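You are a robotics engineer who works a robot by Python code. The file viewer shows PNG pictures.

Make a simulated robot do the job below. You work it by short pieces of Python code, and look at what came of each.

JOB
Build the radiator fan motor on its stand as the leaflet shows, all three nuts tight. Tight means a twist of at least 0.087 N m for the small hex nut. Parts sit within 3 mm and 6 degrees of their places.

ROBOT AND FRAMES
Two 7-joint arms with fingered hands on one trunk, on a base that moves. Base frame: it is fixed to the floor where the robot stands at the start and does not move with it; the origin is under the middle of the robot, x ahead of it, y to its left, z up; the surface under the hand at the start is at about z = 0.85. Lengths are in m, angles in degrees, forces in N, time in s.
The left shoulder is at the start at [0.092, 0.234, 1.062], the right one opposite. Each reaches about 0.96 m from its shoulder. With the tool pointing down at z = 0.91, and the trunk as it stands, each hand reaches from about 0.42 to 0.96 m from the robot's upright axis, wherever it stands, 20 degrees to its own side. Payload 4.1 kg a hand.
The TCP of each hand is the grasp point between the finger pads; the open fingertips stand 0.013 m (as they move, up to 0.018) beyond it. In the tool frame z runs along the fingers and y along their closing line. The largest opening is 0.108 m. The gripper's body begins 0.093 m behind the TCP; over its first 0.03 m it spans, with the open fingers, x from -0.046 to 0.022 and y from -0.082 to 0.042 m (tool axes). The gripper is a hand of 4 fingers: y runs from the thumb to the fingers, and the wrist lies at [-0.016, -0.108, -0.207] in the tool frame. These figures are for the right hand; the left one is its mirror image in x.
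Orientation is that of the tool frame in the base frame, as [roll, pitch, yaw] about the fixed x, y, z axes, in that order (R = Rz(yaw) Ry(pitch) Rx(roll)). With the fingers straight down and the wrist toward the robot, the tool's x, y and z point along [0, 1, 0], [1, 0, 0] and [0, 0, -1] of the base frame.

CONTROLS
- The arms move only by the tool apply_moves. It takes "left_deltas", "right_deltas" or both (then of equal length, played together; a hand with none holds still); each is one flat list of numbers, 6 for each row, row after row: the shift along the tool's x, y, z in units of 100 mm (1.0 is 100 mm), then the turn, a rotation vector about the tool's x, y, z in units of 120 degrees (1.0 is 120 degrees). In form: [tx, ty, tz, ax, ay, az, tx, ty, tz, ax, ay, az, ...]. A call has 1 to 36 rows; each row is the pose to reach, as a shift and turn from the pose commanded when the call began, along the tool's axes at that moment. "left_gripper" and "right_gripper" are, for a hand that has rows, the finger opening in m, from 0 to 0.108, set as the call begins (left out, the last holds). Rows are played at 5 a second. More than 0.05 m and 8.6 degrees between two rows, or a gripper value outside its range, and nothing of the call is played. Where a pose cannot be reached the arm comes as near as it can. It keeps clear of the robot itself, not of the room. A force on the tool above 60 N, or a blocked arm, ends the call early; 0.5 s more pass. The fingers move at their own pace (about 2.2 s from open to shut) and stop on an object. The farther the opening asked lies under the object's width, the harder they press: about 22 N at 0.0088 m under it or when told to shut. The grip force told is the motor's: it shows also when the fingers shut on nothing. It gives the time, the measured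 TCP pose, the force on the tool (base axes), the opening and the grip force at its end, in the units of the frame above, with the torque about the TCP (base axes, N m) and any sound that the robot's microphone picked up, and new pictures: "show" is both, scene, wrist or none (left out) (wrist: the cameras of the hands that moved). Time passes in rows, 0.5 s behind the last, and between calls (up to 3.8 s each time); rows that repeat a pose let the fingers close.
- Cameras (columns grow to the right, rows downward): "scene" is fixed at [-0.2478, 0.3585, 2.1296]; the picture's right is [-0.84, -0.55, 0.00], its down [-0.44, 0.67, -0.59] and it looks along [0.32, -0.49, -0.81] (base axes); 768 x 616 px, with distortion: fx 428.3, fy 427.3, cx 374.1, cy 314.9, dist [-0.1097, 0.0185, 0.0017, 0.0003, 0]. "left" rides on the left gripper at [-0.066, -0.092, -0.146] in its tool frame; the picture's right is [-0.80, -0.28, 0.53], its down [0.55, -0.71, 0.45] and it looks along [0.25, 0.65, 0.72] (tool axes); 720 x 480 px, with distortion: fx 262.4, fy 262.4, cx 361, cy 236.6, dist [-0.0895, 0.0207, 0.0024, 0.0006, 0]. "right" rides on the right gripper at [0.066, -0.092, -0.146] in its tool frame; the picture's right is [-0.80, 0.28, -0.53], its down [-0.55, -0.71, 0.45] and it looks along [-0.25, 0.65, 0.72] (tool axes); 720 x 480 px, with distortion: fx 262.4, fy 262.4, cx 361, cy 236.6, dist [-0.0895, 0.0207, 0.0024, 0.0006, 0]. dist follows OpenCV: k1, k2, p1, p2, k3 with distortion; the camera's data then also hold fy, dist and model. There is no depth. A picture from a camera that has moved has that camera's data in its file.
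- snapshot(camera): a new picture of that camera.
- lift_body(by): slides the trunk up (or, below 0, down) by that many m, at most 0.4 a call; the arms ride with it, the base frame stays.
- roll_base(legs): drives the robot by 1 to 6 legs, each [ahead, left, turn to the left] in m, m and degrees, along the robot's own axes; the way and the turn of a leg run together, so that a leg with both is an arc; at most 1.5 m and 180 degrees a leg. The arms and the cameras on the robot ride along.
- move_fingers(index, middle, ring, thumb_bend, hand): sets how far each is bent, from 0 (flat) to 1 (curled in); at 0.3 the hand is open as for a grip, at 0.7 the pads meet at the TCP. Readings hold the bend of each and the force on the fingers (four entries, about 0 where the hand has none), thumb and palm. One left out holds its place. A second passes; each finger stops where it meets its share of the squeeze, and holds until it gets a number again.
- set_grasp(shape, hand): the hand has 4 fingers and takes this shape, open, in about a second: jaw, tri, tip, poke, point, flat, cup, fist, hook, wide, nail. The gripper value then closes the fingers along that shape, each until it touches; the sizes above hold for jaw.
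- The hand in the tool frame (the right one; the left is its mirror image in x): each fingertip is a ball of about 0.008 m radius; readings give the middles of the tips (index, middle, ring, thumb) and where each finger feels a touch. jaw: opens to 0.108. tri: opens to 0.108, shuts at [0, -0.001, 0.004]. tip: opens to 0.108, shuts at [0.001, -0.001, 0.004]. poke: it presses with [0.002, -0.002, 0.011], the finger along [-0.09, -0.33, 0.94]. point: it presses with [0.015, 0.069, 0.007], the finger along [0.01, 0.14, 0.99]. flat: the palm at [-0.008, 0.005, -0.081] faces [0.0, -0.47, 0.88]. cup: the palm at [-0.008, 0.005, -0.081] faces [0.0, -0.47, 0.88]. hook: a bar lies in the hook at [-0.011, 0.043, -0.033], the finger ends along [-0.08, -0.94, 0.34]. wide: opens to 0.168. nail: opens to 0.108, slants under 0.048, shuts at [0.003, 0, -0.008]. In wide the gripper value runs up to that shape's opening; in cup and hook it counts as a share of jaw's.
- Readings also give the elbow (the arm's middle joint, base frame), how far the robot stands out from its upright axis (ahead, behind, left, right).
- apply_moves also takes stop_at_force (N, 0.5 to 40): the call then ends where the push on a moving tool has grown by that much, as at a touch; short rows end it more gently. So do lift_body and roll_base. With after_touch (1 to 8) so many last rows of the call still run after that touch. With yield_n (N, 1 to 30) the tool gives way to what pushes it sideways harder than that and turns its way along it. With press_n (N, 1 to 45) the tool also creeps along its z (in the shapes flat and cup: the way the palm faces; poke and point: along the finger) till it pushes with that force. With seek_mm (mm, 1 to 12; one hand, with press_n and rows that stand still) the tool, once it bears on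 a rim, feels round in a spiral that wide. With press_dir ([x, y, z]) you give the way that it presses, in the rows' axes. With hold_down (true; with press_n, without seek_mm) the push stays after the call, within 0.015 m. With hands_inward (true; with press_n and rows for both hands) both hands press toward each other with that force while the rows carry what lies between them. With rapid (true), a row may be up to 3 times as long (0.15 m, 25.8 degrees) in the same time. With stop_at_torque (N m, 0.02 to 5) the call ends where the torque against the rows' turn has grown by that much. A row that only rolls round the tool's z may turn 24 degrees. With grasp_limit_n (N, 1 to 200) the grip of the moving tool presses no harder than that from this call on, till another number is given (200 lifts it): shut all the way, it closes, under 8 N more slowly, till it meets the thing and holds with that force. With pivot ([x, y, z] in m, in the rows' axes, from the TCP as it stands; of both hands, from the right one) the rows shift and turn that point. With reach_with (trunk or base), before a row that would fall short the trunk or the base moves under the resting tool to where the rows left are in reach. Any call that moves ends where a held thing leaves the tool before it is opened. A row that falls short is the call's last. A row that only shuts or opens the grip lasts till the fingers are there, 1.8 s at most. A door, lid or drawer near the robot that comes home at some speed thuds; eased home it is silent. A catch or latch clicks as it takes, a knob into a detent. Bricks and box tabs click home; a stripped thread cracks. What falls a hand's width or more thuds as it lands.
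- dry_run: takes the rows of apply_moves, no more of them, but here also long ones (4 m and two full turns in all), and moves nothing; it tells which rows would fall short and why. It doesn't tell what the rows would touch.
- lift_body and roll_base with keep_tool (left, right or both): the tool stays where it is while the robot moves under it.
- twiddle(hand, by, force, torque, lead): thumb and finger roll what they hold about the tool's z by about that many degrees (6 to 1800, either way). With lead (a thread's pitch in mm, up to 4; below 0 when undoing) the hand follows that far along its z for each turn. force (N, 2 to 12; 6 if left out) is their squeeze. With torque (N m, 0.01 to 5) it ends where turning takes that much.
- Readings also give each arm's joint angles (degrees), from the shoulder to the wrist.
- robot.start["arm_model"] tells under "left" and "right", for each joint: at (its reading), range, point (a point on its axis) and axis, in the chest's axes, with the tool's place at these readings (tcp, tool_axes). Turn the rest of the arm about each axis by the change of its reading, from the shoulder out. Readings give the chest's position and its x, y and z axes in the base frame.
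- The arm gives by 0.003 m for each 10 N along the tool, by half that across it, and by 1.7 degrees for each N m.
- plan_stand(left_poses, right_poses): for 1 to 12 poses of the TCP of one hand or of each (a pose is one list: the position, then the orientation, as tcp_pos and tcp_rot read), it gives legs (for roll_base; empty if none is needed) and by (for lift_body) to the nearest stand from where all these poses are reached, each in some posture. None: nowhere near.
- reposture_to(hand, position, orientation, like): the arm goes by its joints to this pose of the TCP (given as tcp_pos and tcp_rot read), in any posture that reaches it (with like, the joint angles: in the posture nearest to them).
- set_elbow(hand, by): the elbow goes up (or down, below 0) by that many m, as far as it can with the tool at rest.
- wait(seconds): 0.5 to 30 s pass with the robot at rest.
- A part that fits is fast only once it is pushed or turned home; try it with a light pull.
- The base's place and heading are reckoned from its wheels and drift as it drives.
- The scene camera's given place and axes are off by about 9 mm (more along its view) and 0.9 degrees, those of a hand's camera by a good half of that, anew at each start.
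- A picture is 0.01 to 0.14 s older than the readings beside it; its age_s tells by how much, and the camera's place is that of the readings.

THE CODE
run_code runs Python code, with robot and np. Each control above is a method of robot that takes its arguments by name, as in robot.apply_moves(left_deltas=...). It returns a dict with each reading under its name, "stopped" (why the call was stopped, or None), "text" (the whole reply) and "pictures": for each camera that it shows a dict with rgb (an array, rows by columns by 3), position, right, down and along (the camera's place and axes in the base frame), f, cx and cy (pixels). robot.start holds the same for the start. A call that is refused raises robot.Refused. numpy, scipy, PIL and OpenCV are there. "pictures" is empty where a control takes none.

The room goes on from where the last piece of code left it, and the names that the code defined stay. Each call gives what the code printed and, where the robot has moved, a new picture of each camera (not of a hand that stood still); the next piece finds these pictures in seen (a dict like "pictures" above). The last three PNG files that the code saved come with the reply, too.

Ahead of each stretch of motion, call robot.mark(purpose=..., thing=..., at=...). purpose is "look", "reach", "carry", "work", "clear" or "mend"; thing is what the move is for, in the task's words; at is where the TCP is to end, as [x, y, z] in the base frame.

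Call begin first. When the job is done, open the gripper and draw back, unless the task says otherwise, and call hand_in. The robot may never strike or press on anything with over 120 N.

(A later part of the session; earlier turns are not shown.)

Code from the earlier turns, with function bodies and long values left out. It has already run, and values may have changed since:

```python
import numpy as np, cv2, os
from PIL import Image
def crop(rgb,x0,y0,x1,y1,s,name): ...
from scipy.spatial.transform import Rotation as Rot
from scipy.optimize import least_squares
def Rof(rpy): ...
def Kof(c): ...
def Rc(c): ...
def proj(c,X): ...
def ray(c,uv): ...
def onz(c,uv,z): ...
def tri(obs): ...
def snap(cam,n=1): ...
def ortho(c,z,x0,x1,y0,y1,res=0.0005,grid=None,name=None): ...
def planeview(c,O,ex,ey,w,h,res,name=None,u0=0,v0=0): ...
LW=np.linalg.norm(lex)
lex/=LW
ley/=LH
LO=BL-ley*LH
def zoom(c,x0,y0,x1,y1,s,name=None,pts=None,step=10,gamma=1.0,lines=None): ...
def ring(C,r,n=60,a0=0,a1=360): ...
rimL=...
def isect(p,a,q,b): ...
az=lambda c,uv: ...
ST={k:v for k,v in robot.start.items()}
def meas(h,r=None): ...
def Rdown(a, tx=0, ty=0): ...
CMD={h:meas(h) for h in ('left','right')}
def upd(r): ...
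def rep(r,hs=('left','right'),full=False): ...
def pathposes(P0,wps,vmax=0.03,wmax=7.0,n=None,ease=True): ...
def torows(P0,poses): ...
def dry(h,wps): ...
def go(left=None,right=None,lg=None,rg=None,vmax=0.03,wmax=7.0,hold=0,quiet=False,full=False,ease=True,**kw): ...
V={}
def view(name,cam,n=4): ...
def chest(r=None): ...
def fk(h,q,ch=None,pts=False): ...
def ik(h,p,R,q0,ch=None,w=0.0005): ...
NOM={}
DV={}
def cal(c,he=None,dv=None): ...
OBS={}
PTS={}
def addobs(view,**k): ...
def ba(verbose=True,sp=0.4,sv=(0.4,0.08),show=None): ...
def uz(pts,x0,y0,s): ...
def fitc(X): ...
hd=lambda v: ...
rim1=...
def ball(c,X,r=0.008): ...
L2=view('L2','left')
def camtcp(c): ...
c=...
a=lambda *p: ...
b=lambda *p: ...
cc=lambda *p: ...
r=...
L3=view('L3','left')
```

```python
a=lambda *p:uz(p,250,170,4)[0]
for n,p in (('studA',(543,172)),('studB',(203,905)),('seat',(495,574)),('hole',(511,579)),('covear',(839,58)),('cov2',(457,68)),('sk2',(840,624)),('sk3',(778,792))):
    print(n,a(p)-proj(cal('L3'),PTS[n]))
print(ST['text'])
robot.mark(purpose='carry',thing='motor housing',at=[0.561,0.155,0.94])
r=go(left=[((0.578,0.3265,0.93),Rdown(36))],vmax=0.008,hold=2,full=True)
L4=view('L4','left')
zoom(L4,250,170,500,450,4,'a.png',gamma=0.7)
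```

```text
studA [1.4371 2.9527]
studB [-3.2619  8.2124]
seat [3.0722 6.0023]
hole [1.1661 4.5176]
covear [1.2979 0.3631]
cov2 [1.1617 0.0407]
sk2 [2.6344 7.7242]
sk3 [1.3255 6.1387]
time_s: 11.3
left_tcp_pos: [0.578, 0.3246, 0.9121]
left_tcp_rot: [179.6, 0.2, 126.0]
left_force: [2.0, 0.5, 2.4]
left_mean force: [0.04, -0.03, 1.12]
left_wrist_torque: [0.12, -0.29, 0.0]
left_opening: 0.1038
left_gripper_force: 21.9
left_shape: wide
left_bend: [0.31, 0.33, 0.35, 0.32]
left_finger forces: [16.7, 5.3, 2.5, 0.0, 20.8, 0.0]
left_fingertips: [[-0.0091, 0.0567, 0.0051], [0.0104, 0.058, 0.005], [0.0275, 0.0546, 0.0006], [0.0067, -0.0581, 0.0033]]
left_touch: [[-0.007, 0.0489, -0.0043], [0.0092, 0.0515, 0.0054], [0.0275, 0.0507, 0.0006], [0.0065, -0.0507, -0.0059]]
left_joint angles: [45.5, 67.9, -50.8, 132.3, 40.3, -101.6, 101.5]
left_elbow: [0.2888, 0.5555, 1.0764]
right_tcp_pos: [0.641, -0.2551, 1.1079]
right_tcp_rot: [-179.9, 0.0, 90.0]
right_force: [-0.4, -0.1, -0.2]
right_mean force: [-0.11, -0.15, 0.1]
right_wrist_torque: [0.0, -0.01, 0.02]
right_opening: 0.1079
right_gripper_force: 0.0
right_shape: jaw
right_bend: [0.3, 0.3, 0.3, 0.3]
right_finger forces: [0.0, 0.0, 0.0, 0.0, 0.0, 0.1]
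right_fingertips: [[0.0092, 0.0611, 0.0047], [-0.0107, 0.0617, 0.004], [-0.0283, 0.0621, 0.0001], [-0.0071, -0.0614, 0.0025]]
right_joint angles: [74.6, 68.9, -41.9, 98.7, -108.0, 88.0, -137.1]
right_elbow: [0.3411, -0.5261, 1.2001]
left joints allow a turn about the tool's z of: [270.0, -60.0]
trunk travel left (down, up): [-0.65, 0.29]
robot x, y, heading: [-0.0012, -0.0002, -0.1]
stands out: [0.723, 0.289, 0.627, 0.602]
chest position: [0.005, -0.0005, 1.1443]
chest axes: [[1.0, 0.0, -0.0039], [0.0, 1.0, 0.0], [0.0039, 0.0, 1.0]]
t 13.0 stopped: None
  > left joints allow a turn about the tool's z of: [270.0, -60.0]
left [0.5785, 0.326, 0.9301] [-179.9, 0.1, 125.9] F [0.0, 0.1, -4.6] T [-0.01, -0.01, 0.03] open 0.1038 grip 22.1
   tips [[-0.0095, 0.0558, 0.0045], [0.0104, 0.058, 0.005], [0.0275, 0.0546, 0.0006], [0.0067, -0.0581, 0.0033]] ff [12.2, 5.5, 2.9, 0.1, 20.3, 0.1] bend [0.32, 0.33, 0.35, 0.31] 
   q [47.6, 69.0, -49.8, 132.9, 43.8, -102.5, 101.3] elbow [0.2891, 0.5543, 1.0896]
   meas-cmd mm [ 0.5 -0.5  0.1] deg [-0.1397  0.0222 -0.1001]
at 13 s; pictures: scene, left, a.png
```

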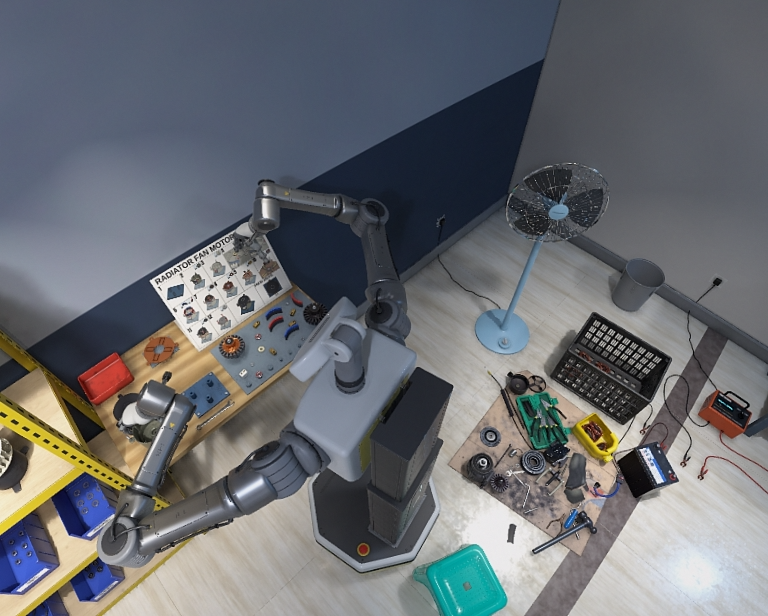

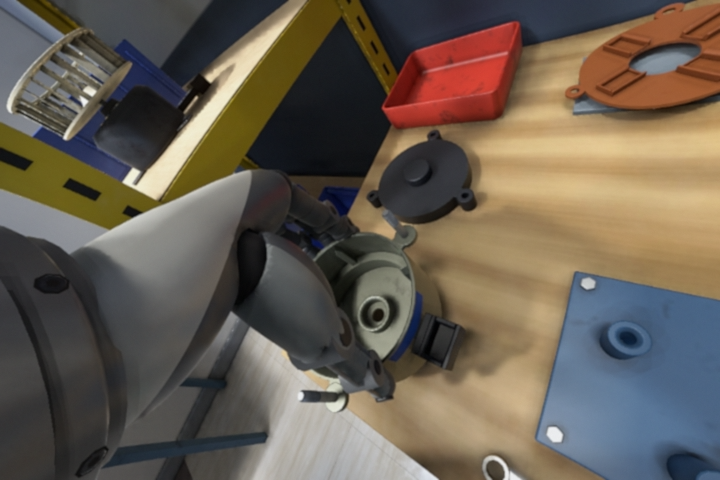

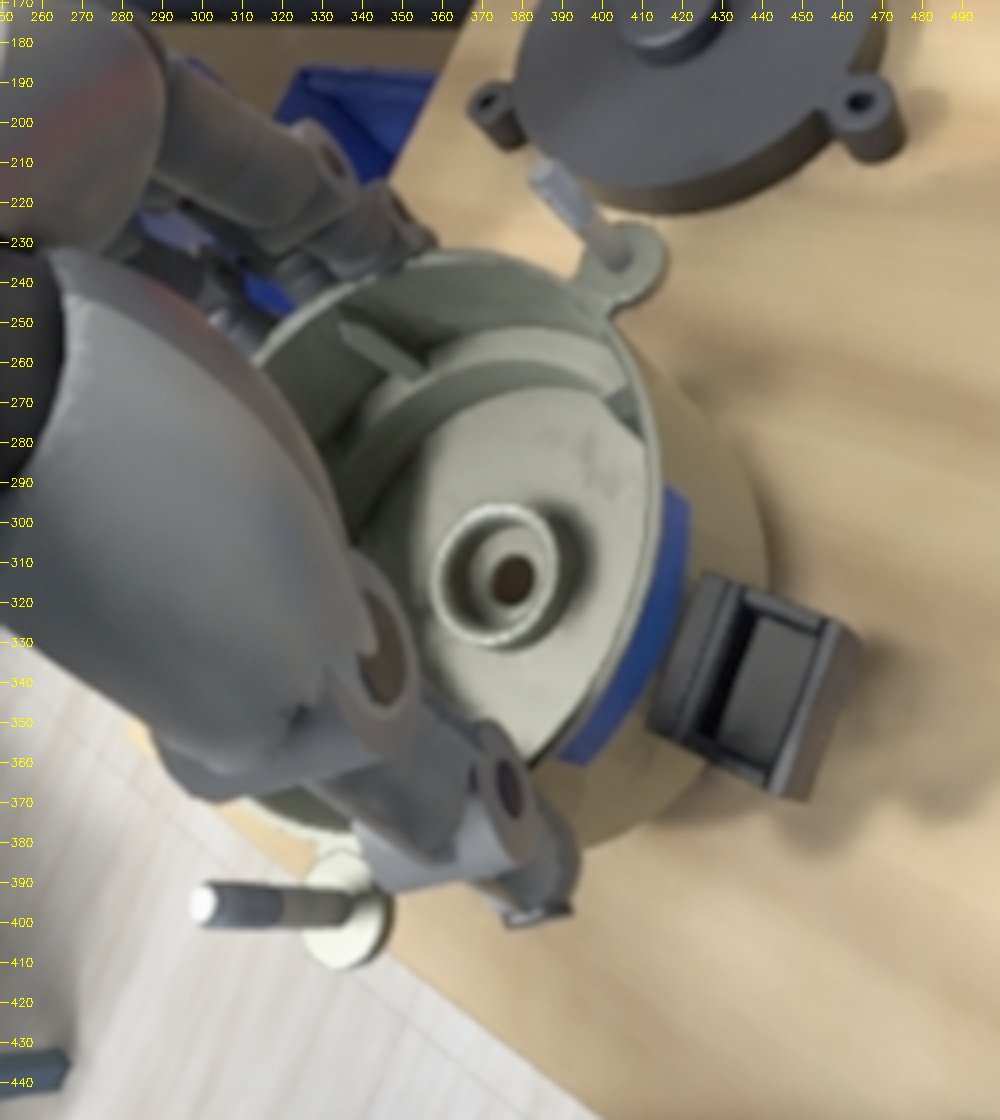

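```python
from scipy.ndimage import map_coordinates, gaussian_filter
def sample(img,u):
    if img.ndim==2: return map_coordinates(img,[u[...,1],u[...,0]],order=3,mode='nearest')
    return np.stack([map_coordinates(img[...,k],[u[...,1],u[...,0]],order=1,mode='nearest') for k in range(3)],-1)
def edgesnap(c,X,mode='any',rng=2.5,thr=4):
    # X: 3D polyline; normal = right of travel direction in the image
    u=proj(c,X);t=np.gradient(u,axis=0);t/=np.linalg.norm(t,axis=1,keepdims=True)+1e-9;n=np.c_[-t[:,1],t[:,0]]
    s=np.arange(-rng-1.5,rng+1.51,0.1);img=cv2.GaussianBlur(c['rgb'].astype(np.float32),(0,0),0.6)
    G=u[:,None]+s[None,:,None]*n[:,None]
    I=np.mean([cv2.remap(img,(G[...,0]+k*t[:,None,0]).astype(np.float32),(G[...,1]+k*t[:,None,1]).astype(np.float32),cv2.INTER_CUBIC) for k in (-0.7,0,0.7)],0)
    g=I.mean(-1)
    if mode=='ridge': sc=2*g[:,15:-15]-g[:,:-30]-g[:,30:]
    elif mode=='valley': sc=-(2*g[:,15:-15]-g[:,:-30]-g[:,30:])
    else:
        d=(I[:,22:-8]-I[:,8:-22])
        sc=np.linalg.norm(d,axis=-1)/np.sqrt(3) if mode=='any' else d.mean(-1)*(1 if mode=='+' else -1)
    sc=cv2.GaussianBlur(sc,(9,1),2);k=sc.argmax(1);ok=(k>0)&(k<sc.shape[1]-1)&(sc.max(1)>thr)&(u[:,0]>2)&(u[:,0]<c['rgb'].shape[1]-3)&(u[:,1]>2)&(u[:,1]<c['rgb'].shape[0]-3)
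    return (u+s[15:-15][k][:,None]*n)[ok]
def curvedist(u,pts):
    a=u[:-1];d=u[1:]-a;L2=(d*d).sum(1)+1e-12
    w=pts[:,None]-a[None];t=np.clip((w*d).sum(2)/L2,0,1);e=w-t[...,None]*d;D=np.linalg.norm(e,axis=2);k=D.argmin(1);i=np.arange(len(pts))
    return D[i,k]*np.sign(d[k,0]*w[i,k,1]-d[k,1]*w[i,k,0]+1e-15)
def poseT(x): # x: mm xyz, tilt x,y (deg), heading
    return np.array(x[:3])/1000,Rot.from_rotvec(np.radians([x[3],x[4],0])).as_matrix()@Rot.from_euler('z',x[5],degrees=True).as_matrix()
def app(T,X): return T[0]+np.asarray(X)@T[1].T
def pol(r,a,z): return np.array([r*np.cos(np.radians(a)),r*np.sin(np.radians(a)),z])
def mfit(model,shape,poses,obs,freeshape=(),posepri=None,sp=0.35,verbose=True):
    # obs: list of (view,pose,feature,uv or uv list)
    pn=[p for p in poses if any(o[1]==p for o in obs)];x0=np.r_[[shape[k] for k in freeshape],np.concatenate([poses[p] for p in pn])];ns=len(freeshape)
    cams={o[0]:cal(o[0]) for o in obs}
    def res(x,det=False):
        sh=dict(shape);sh.update(zip(freeshape,x[:ns]));M=model(sh);out=[]
        for v,p,f,uv in obs:
            i=ns+6*pn.index(p);u=proj(cams[v],app(poseT(x[i:i+6]),M[f]/1000));uv=np.array(uv,float)
            if u.ndim==1: e=u-uv;w=1
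            else: e=curvedist(u,uv.reshape(-1,2));w=min(1,np.sqrt(8/len(e)))
            if det: print('  ',v,f,len(e),np.round(e,1) if len(e)<3 else 'mean %.2f rms %.2f'%(e.mean(),np.sqrt((e**2).mean())))
            e=e/sp;out.append(w*np.sign(e)*np.sqrt(8*(np.sqrt(1+e*e/4)-1)+1e-18))
        for p,(m,s) in (posepri or {}).items():
            if p in pn: i=ns+6*pn.index(p);out.append((x[i:i+6]-np.array(m))/np.array(s))
        out.append((x[:ns]-x0[:ns])/20)
        return np.concatenate(out)
    s=least_squares(res,x0,x_scale='jac',diff_step=None);x=s.x;sd=np.sqrt(np.diag(np.linalg.pinv(s.jac.T@s.jac)))
    if verbose: res(x,True)
    shape.update(zip(freeshape,x[:ns]))
    if ns: print({k:'%.2f+-%.2f'%(x[i],sd[i]) for i,k in enumerate(freeshape)})
    for j,p in enumerate(pn): poses[p]=x[ns+6*j:ns+6*j+6];print(p,np.round(poses[p],2),'+-',np.round(sd[ns+6*j:ns+6*j+6],2))
def overlay(v,model,shape,pose,box,s,name,feats=None,gamma=0.7,pts=None):
    c=cal(v);M=model(shape);T=poseT(pose);L=[];P=[]
    for f,X in M.items():
        if feats and f not in feats: continue
        u=proj(c,app(T,X/1000))
        (P if u.ndim==1 else L).append(u)
    if pts is not None: P+=list(pts)
    return zoom(c,*box,s,name,pts=P or None,lines=L,gamma=gamma)
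# housing frame: origin rim centre, x toward the socket
HS=dict(Rm=50.7,Ri=50,hl=33,Rl=42,hf=43,rs=12.5,hs=33,Rs=60.5,a=65,hst=24,he=0,s0=59,s1=77,sw=13,sz=-15,hh=50)
def hmodel(s):
    M={'rim':ring((0,0,0),s['Rm'],90),'wall':ring((0,0,-s['hl']),s['Ri'],90),'ledge':ring((0,0,-s['hl']),s['Rl'],90),'floor':ring((0,0,-s['hf']),s['Rl'],90),'seat':ring((0,0,-s['hs']),s['rs'],40),'hole':np.array([0,0,-s['hh']])}
    for n,a in (('A',s['a']),('B',-s['a']),('C',180)): M['stud'+n]=pol(s['Rs'],a,s['hst']);M['ear'+n]=pol(s['Rs'],a,s['he'])
    M['sk1']=np.array([s['s0'],s['sw'],s['sz']]);M['sk2']=np.array([s['s1'],s['sw'],s['sz']]);M['sk3']=np.array([s['s1'],-s['sw'],s['sz']]);M['sk4']=np.array([s['s0'],-s['sw'],s['sz']])
    return M
HP={'tab':np.array([573.3,333.5,917,0,0,-102.4])}
z1=lambda *p:uz(p,335,260,7);z2=lambda *p:uz(p,300,200,5);z4=lambda *p:uz(p,250,170,4)
HO=[(v,'tab',n,OBS[n][v]) for n in ('studA','studB','studC','hole') for v in OBS[n] if v!='S0' or n!='hole']
HO+=[('L1','tab','rim',rim1),('L0','tab','rim',rimL),('L2','tab','rim',z2((165,460),(220,390),(300,312),(370,277),(430,270),(500,284),(570,318),(630,385),(662,470),(668,560),(650,660),(605,755),(540,828),(470,872),(400,896))),
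('L1','tab','seat',z1((600,456),(665,485),(686,545),(665,605),(605,630),(548,605),(523,540),(545,478))),('L2','tab','seat',z2((470,535),(522,555),(539,605),(520,655),(468,678),(425,655),(409,605),(428,555))),
('L1','tab','wall',z1((470,255),(540,226),(620,219),(700,238),(750,270),(295,520),(300,430))),('L2','tab','wall',z2((420,352),(480,337),(540,343),(590,368))),
('L1','tab','ledge',z1((470,292),(540,268),(610,262),(690,278),(740,305),(335,520),(350,420))),('L2','tab','ledge',z2((420,385),(480,373),(540,381),(585,408),(260,600),(290,500))),
('L1','tab','floor',z1((520,308),(600,285),(680,290),(380,520))),('L2','tab','floor',z2((440,418),(500,399),(560,405),(302,620))),
('L1','tab','earA',z1((748,160))[0]),('L1','tab','earB',z1((568,985))[0]),('L1','tab','earC',z1((163,404))[0]),('L2','tab','earA',z2((621,291))[0])]
HO+=[(v,'tab',n,OBS[n][v]) for n in ('sk2','sk3') for v in OBS[n]]
HP['hand']=HP['tab']+[0,0,18,0,0,0]
HO4=[('L4','hand','rim',z4((262,358),(300,315),(350,281),(450,254),(500,259),(550,280),(600,322),(632,378),(650,440),(655,500),(647,560),(628,625),(598,685),(565,725),(250,798),(290,822))),
('L4','hand','seat',z4((500,510),(542,530),(552,570),(530,620),(485,640),(450,620),(438,580),(457,530))),('L4','hand','studA',z4((542,172))[0]),('L4','hand','studB',z4((203,904))[0]),('L4','hand','earA',z4((623,264))[0]),('L4','hand','earB',z4((343,909))[0]),
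('L4','hand','wall',z4((460,340),(520,325),(580,337))),('L4','hand','ledge',z4((450,368),(510,360),(570,373))),('L4','hand','floor',z4((470,405),(530,386),(580,392))),('L4','hand','hole',z4((513,579))[0]),('L4','hand','sk2',z4((840,624))[0]),('L4','hand','sk3',z4((778,794))[0])]
mfit(hmodel,HS,HP,HO+HO4,freeshape=[k for k in HS if k not in('s0',)],posepri={'tab':([573,333,917,0,0,-102],[20,20,20,0.1,0.1,10])})
overlay('L4',hmodel,HS,HP['hand'],(280,200,480,430),5,'a.png')
overlay('L2',hmodel,HS,HP['tab'],(300,220,490,400),5,'b.png')
```

```text
L0 studA 2 [ 0.3 -0.3]
   S0 studA 2 [ 0.5 -0.2]
   L1 studA 2 [ 0.3 -0.3]
   L2 studA 2 [ 0.1 -0.6]
   L0 studB 2 [-0.4  0.3]
   S0 studB 2 [-0.4 -0.6]
   L1 studB 2 [0.  0.5]
   L1 studC 2 [0.1 0.3]
   L2 hole 2 [0.1 0.3]
   L1 hole 2 [0.2 0.2]
   L0 hole 2 [0.2 0.2]
   L1 rim 20 mean -0.00 rms 0.33
   L0 rim 16 mean 0.30 rms 0.62
   L2 rim 15 mean -0.18 rms 0.70
   L1 seat 8 mean 0.20 rms 0.68
   L2 seat 8 mean 0.12 rms 0.44
   L1 wall 7 mean 0.22 rms 0.83
   L2 wall 4 mean -0.15 rms 0.58
   L1 ledge 7 mean 0.38 rms 0.63
   L2 ledge 6 mean -0.27 rms 0.39
   L1 floor 4 mean 0.32 rms 0.56
   L2 floor 4 mean -0.09 rms 0.28
   L1 earA 2 [ 0.1 -0.3]
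   L1 earB 2 [-0. -1.]
   L1 earC 2 [0.  0.2]
   L2 earA 2 [ 0.8 -0.3]
   L1 sk2 2 [-0.3  0.1]
   L2 sk2 2 [0.2 0.3]
   L1 sk3 2 [-0.  -0.3]
   L2 sk3 2 [-0.  -0.3]
   L4 rim 16 mean -0.07 rms 0.48
   L4 seat 8 mean -0.14 rms 0.26
   L4 studA 2 [-0.2  0.3]
   L4 studB 2 [ 0.1 -0.3]
   L4 earA 2 [-0.1  0. ]
   L4 earB 2 [-0.  -0.3]
   L4 wall 3 mean 0.02 rms 0.47
   L4 ledge 3 mean -0.31 rms 0.67
   L4 floor 3 mean -0.02 rms 0.28
   L4 hole 2 [-0.7  0.3]
   L4 sk2 2 [-0.1 -0.4]
   L4 sk3 2 [0.1 0.5]
{'Rm': '51.78+-0.15', 'Ri': '50.34+-0.23', 'hl': '30.38+-0.47', 'Rl': '43.20+-0.22', 'hf': '46.57+-0.56', 'rs': '13.58+-0.08', 'hs': '40.57+-0.32', 'Rs': '61.43+-0.17', 'a': '65.18+-0.24', 'hst': '29.48+-0.42', 'he': '-0.76+-0.46', 's1': '76.77+-0.51', 'sw': '12.41+-0.16', 'sz': '-10.34+-1.86', 'hh': '47.58+-0.51'}
tab [ 574.09  335.61  913.72   -0.09   -0.19 -102.33] +- [0.12 0.31 0.63 0.09 0.08 0.08]
hand [ 571.29  335.38  931.84   -0.69    0.59 -102.65] +- [0.11 0.33 0.47 0.2  0.13 0.1 ]
at 13 s; pictures: a.png, b.png
```

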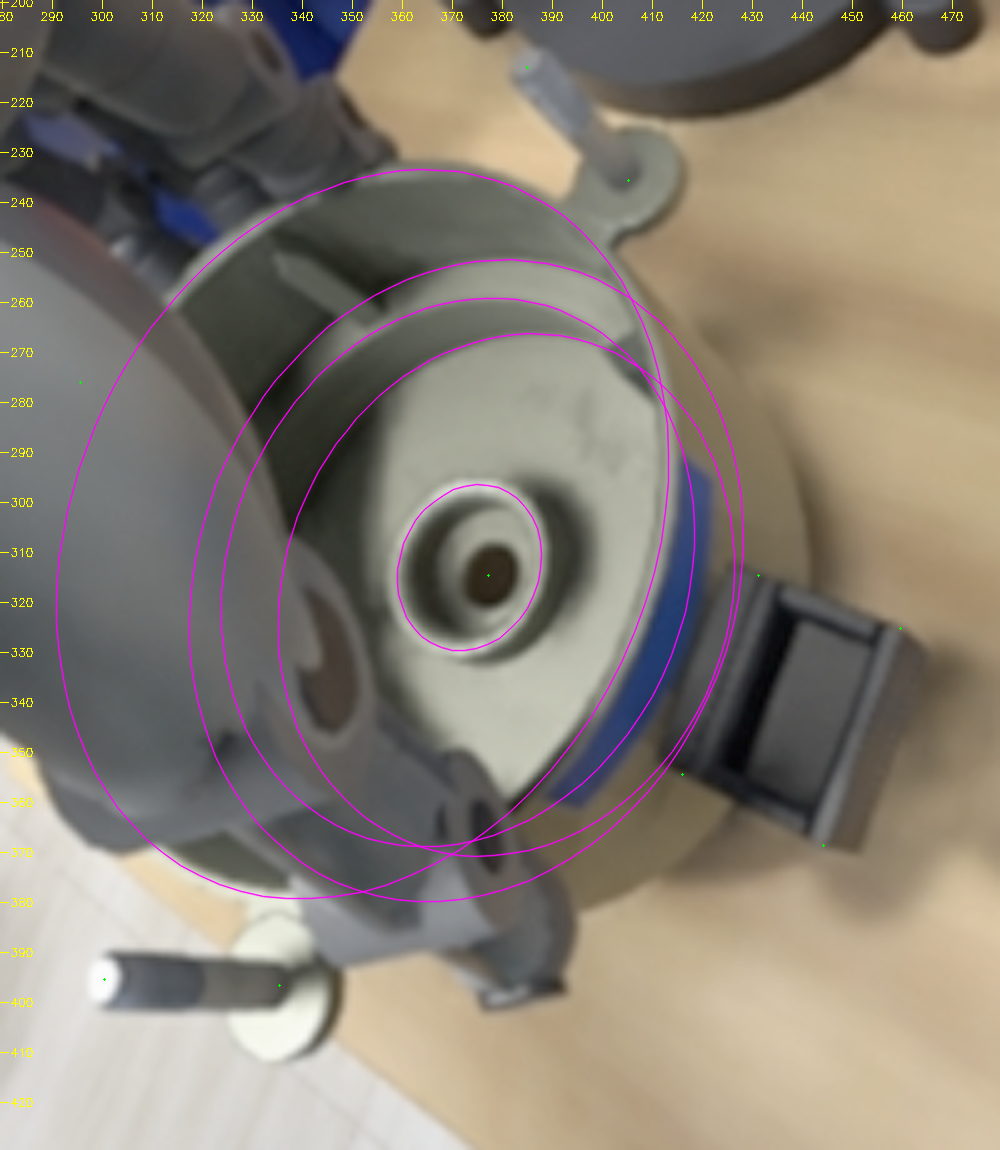

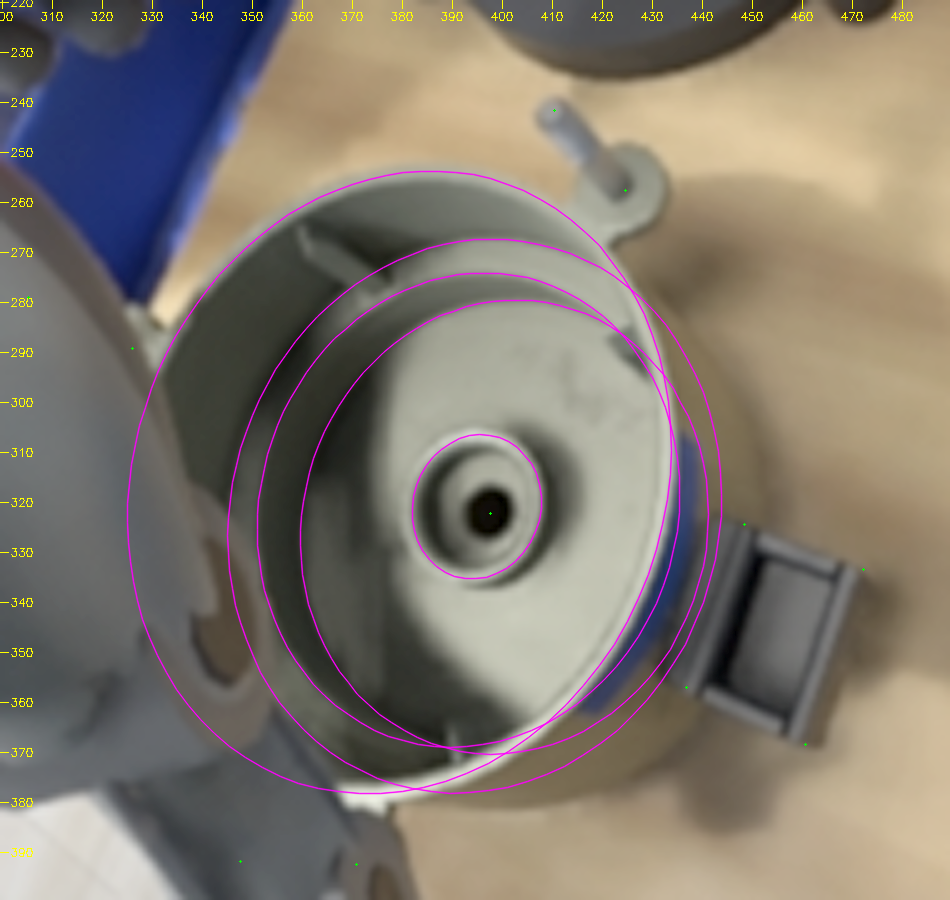

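```python
def inv(T): return -T[1].T@T[0],T[1].T
def mul(A,B): return A[0]+A[1]@B[0],A[1]@B[1]
def tcpv(v):
    tp,tR=V[v]['tcp'];dv=DV.get(v,np.zeros(6));return tp+dv[:3]/1000,Rot.from_rotvec(np.radians(dv[3:])).as_matrix()@tR
def desc(T):
    return np.round(T[0],4),np.round(Rot.from_matrix(T[1]).as_euler('xyz',degrees=True),1)
Th=mul(inv(tcpv('L4')),poseT(HP['hand']));print(desc(Th))
SC=np.mean([PTS[k] for k in ('scrBL','scrBR','scrFL','scrFR')],0)
tgt=mul(poseT([SC[0]*1000,SC[1]*1000,968,0,0,167.5]),inv(Th));print(desc(tgt))
robot.mark(purpose='carry',thing='motor housing',at=list(map(float,tgt[0])))
r=go(left=[((0.577,0.30,0.968),Rdown(26)),tgt],right=[((0.48,-0.14,0.99),Rdown(30))],vmax=0.025,hold=1,full=True)
view('L5','left');view('R1','right');view('S2','scene')
```

```text
(array([ 0.0118, -0.0003, -0.0018]), array([ 179.6,    0.7, -131.5]))
(array([0.5473, 0.1416, 0.9662]), array([179.2,  -0.1,  36. ]))
t 17.6 stopped: None
  > left joints allow a turn about the tool's z of: [210.0, -130.0]
  > right joints allow a turn about the tool's z of: [330.0, -20.0]
left [0.5476, 0.1413, 0.969] [179.0, 0.0, 36.0] F [0.7, -0.4, -4.0] T [-0.03, 0.04, 0.03] open 0.1027 grip 22.0
   tips [[-0.0095, 0.0558, 0.0045], [0.0098, 0.0571, 0.0053], [0.0262, 0.0547, 0.0006], [0.0067, -0.0581, 0.0033]] ff [12.9, 5.6, 2.9, 0.0, 21.2, 0.0] bend [0.32, 0.33, 0.35, 0.33] 
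   q [56.2, 65.6, -47.8, 133.6, 72.6, -64.2, 25.2] elbow [0.3268, 0.5349, 1.1087]
right [0.4778, -0.1408, 0.9917] [179.9, 0.0, 119.8] F [0.0, 1.1, -0.4] T [0.0, -0.01, 0.02] open 0.1079 grip 0.1
   tips [[0.0092, 0.0611, 0.0047], [-0.0107, 0.0617, 0.004], [-0.0283, 0.0621, 0.0001], [-0.0071, -0.0614, 0.0025]] ff [0.0, 0.1, 0.0, 0.0, 0.2, 0.0] bend [0.3, 0.3, 0.3, 0.3] 
   q [62.9, 67.3, -42.8, 130.4, -108.6, 77.3, -134.5] elbow [0.3327, -0.5305, 1.1475]
   meas-cmd mm [ 0.2858 -0.2667  2.7752] deg [-0.2459 -0.0372 -0.0459]
   meas-cmd mm [-2.2 -0.8  1.7] deg [ 0.0498 -0.0867 -0.2   ]
at 18 s; pictures: scene, right, left
```

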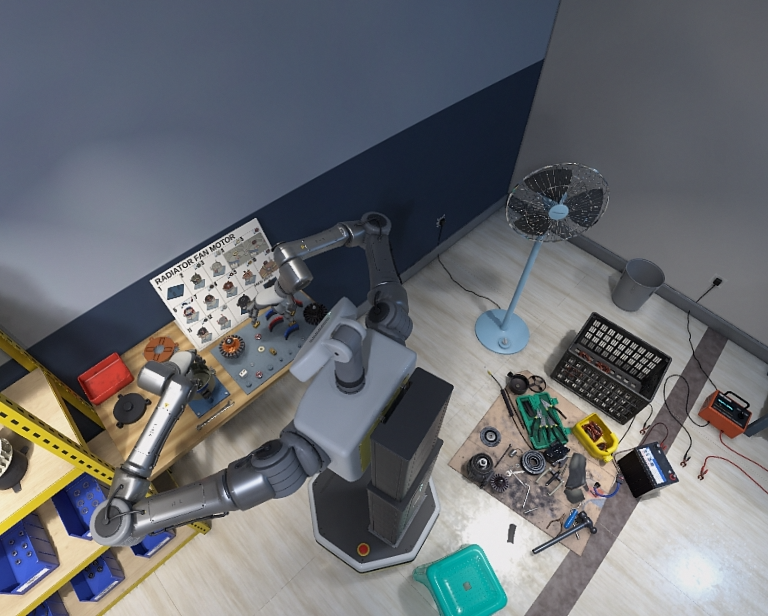

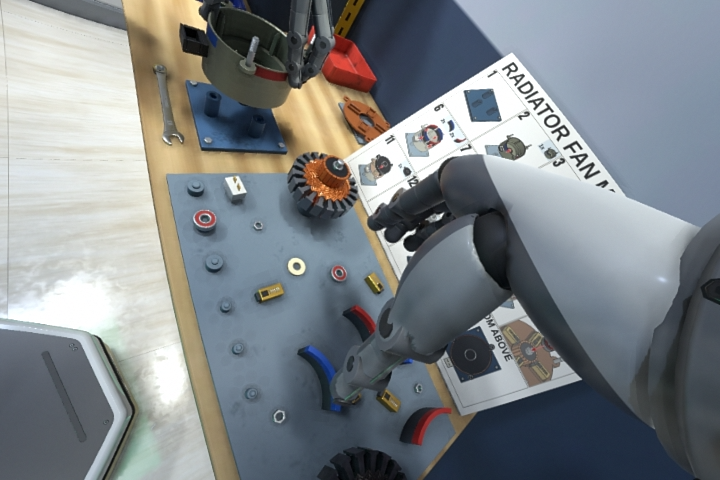

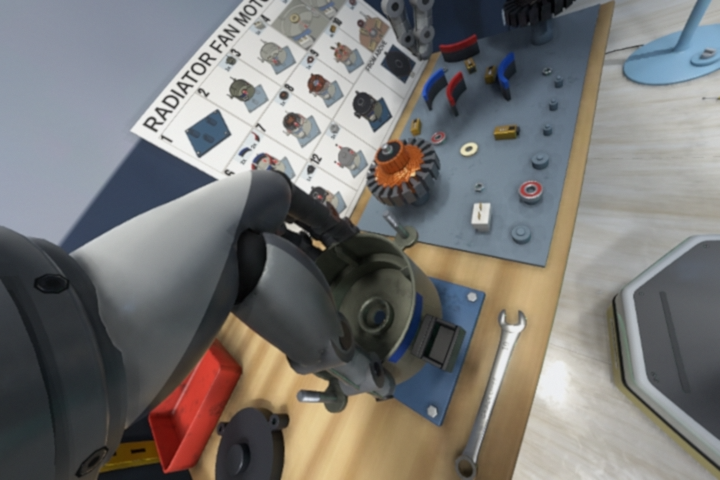

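```python
zoom(V['R1'],145,0,345,180,6.5,'a.png',gamma=0.7)
zoom(V['R1'],155,140,395,340,5.5,'b.png',gamma=0.8)
zoom(V['L5'],355,90,575,280,6,'c.png',gamma=0.8)
```

```text
at 18 s; pictures: a.png, b.png, c.png
```

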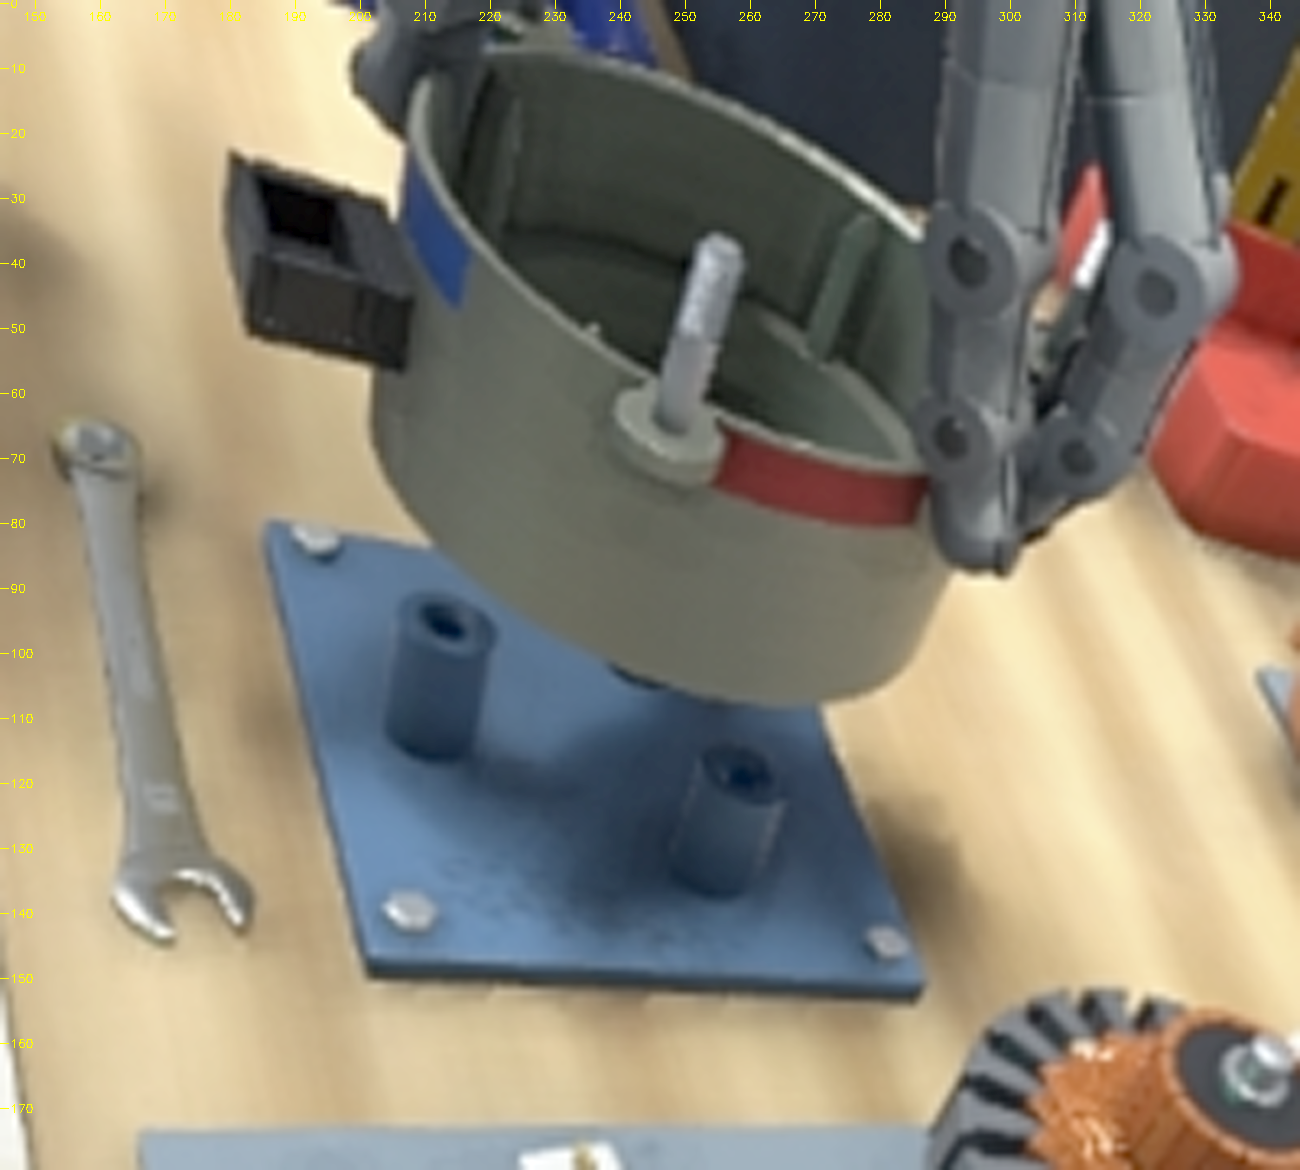

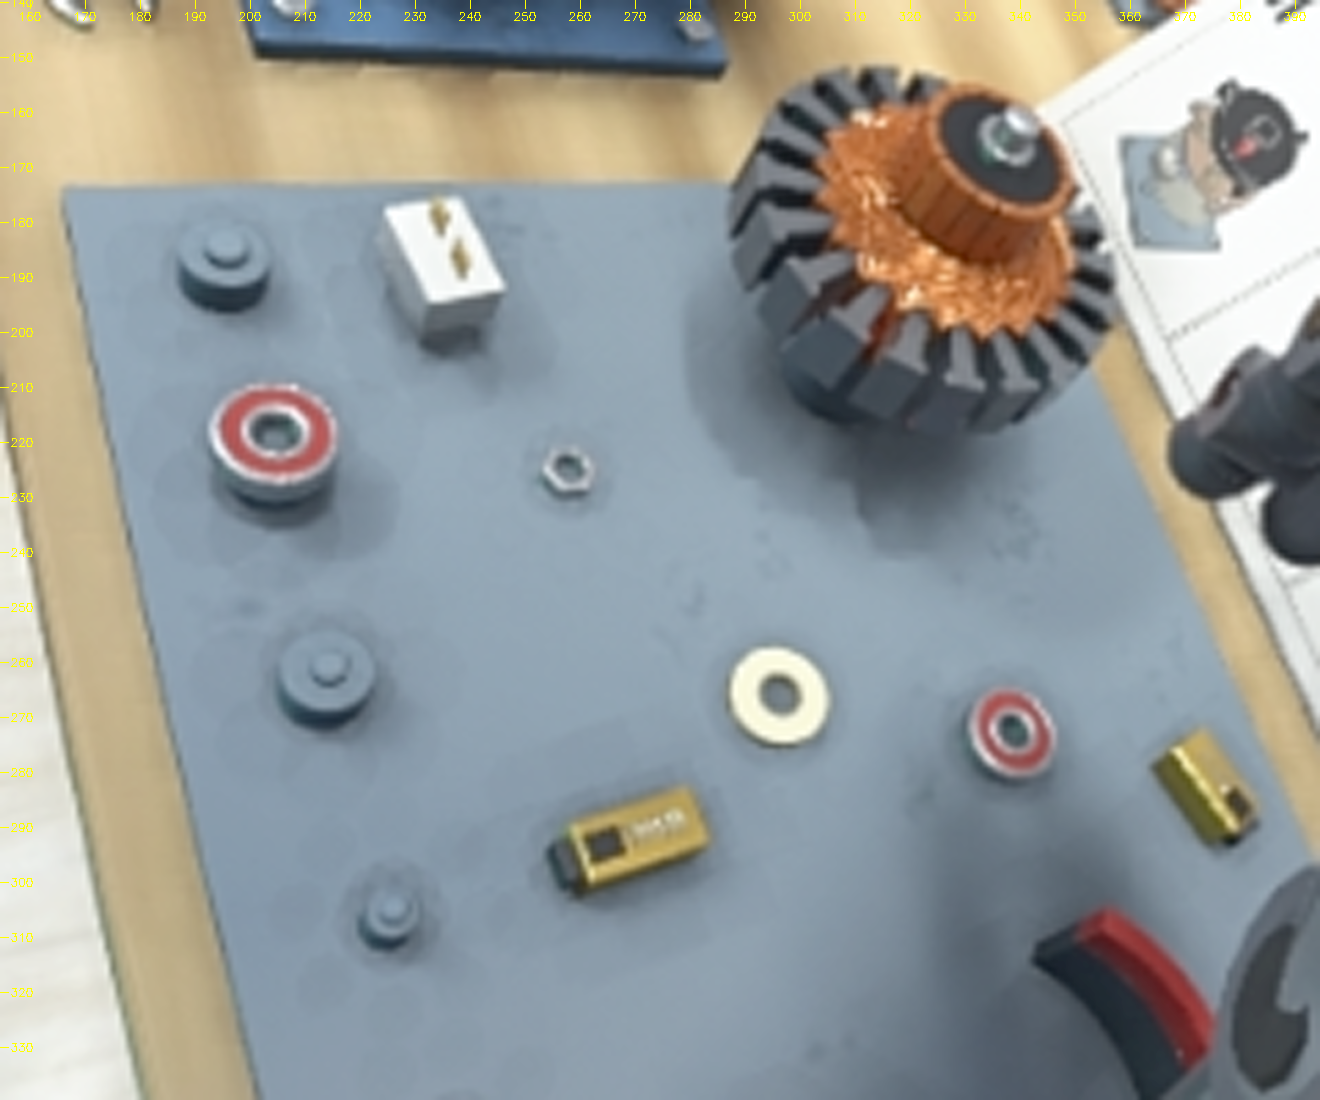

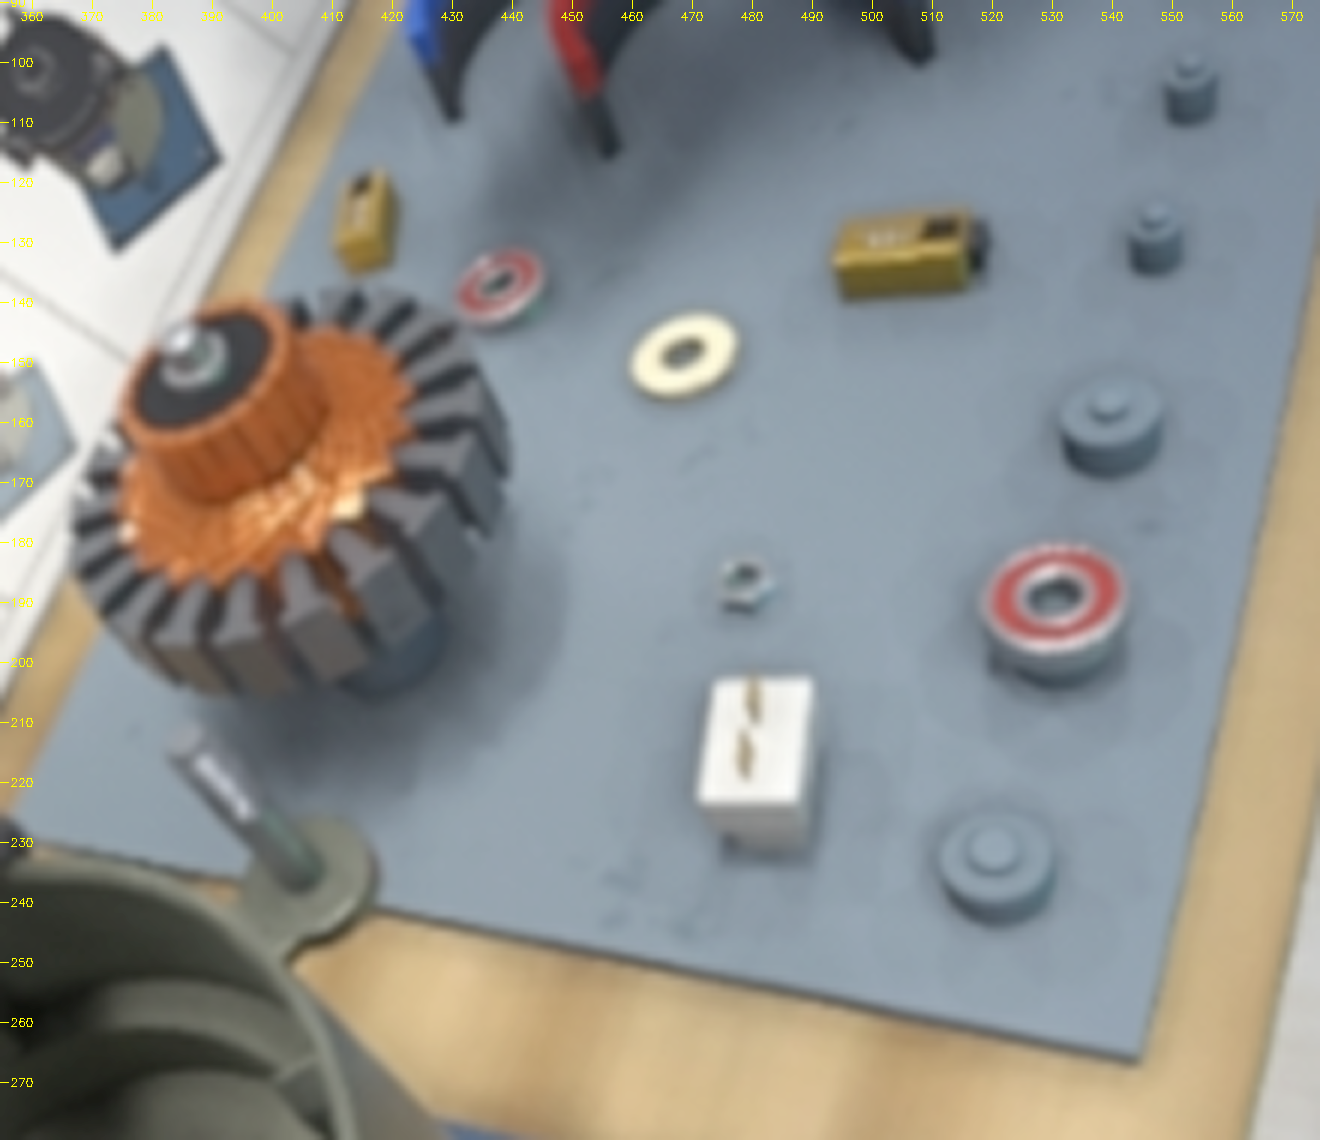

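```python
zoom(V['L5'],280,200,540,480,4.5,'a.png',gamma=0.7)
zoom(V['R1'],200,270,470,480,5,'b.png',gamma=0.8)
i1=planeview(cal('L5'),LO,lex,ley,LW+0.01,0.22,0.0004,u0=0.2,v0=0.0)
i2=planeview(cal('S2'),LO,lex,ley,LW+0.01,0.22,0.0004,u0=0.2,v0=0.0)
Image.fromarray(np.hstack([i1,i2])).save('c.png')
```

```text
at 18 s; pictures: a.png, b.png, c.png
```

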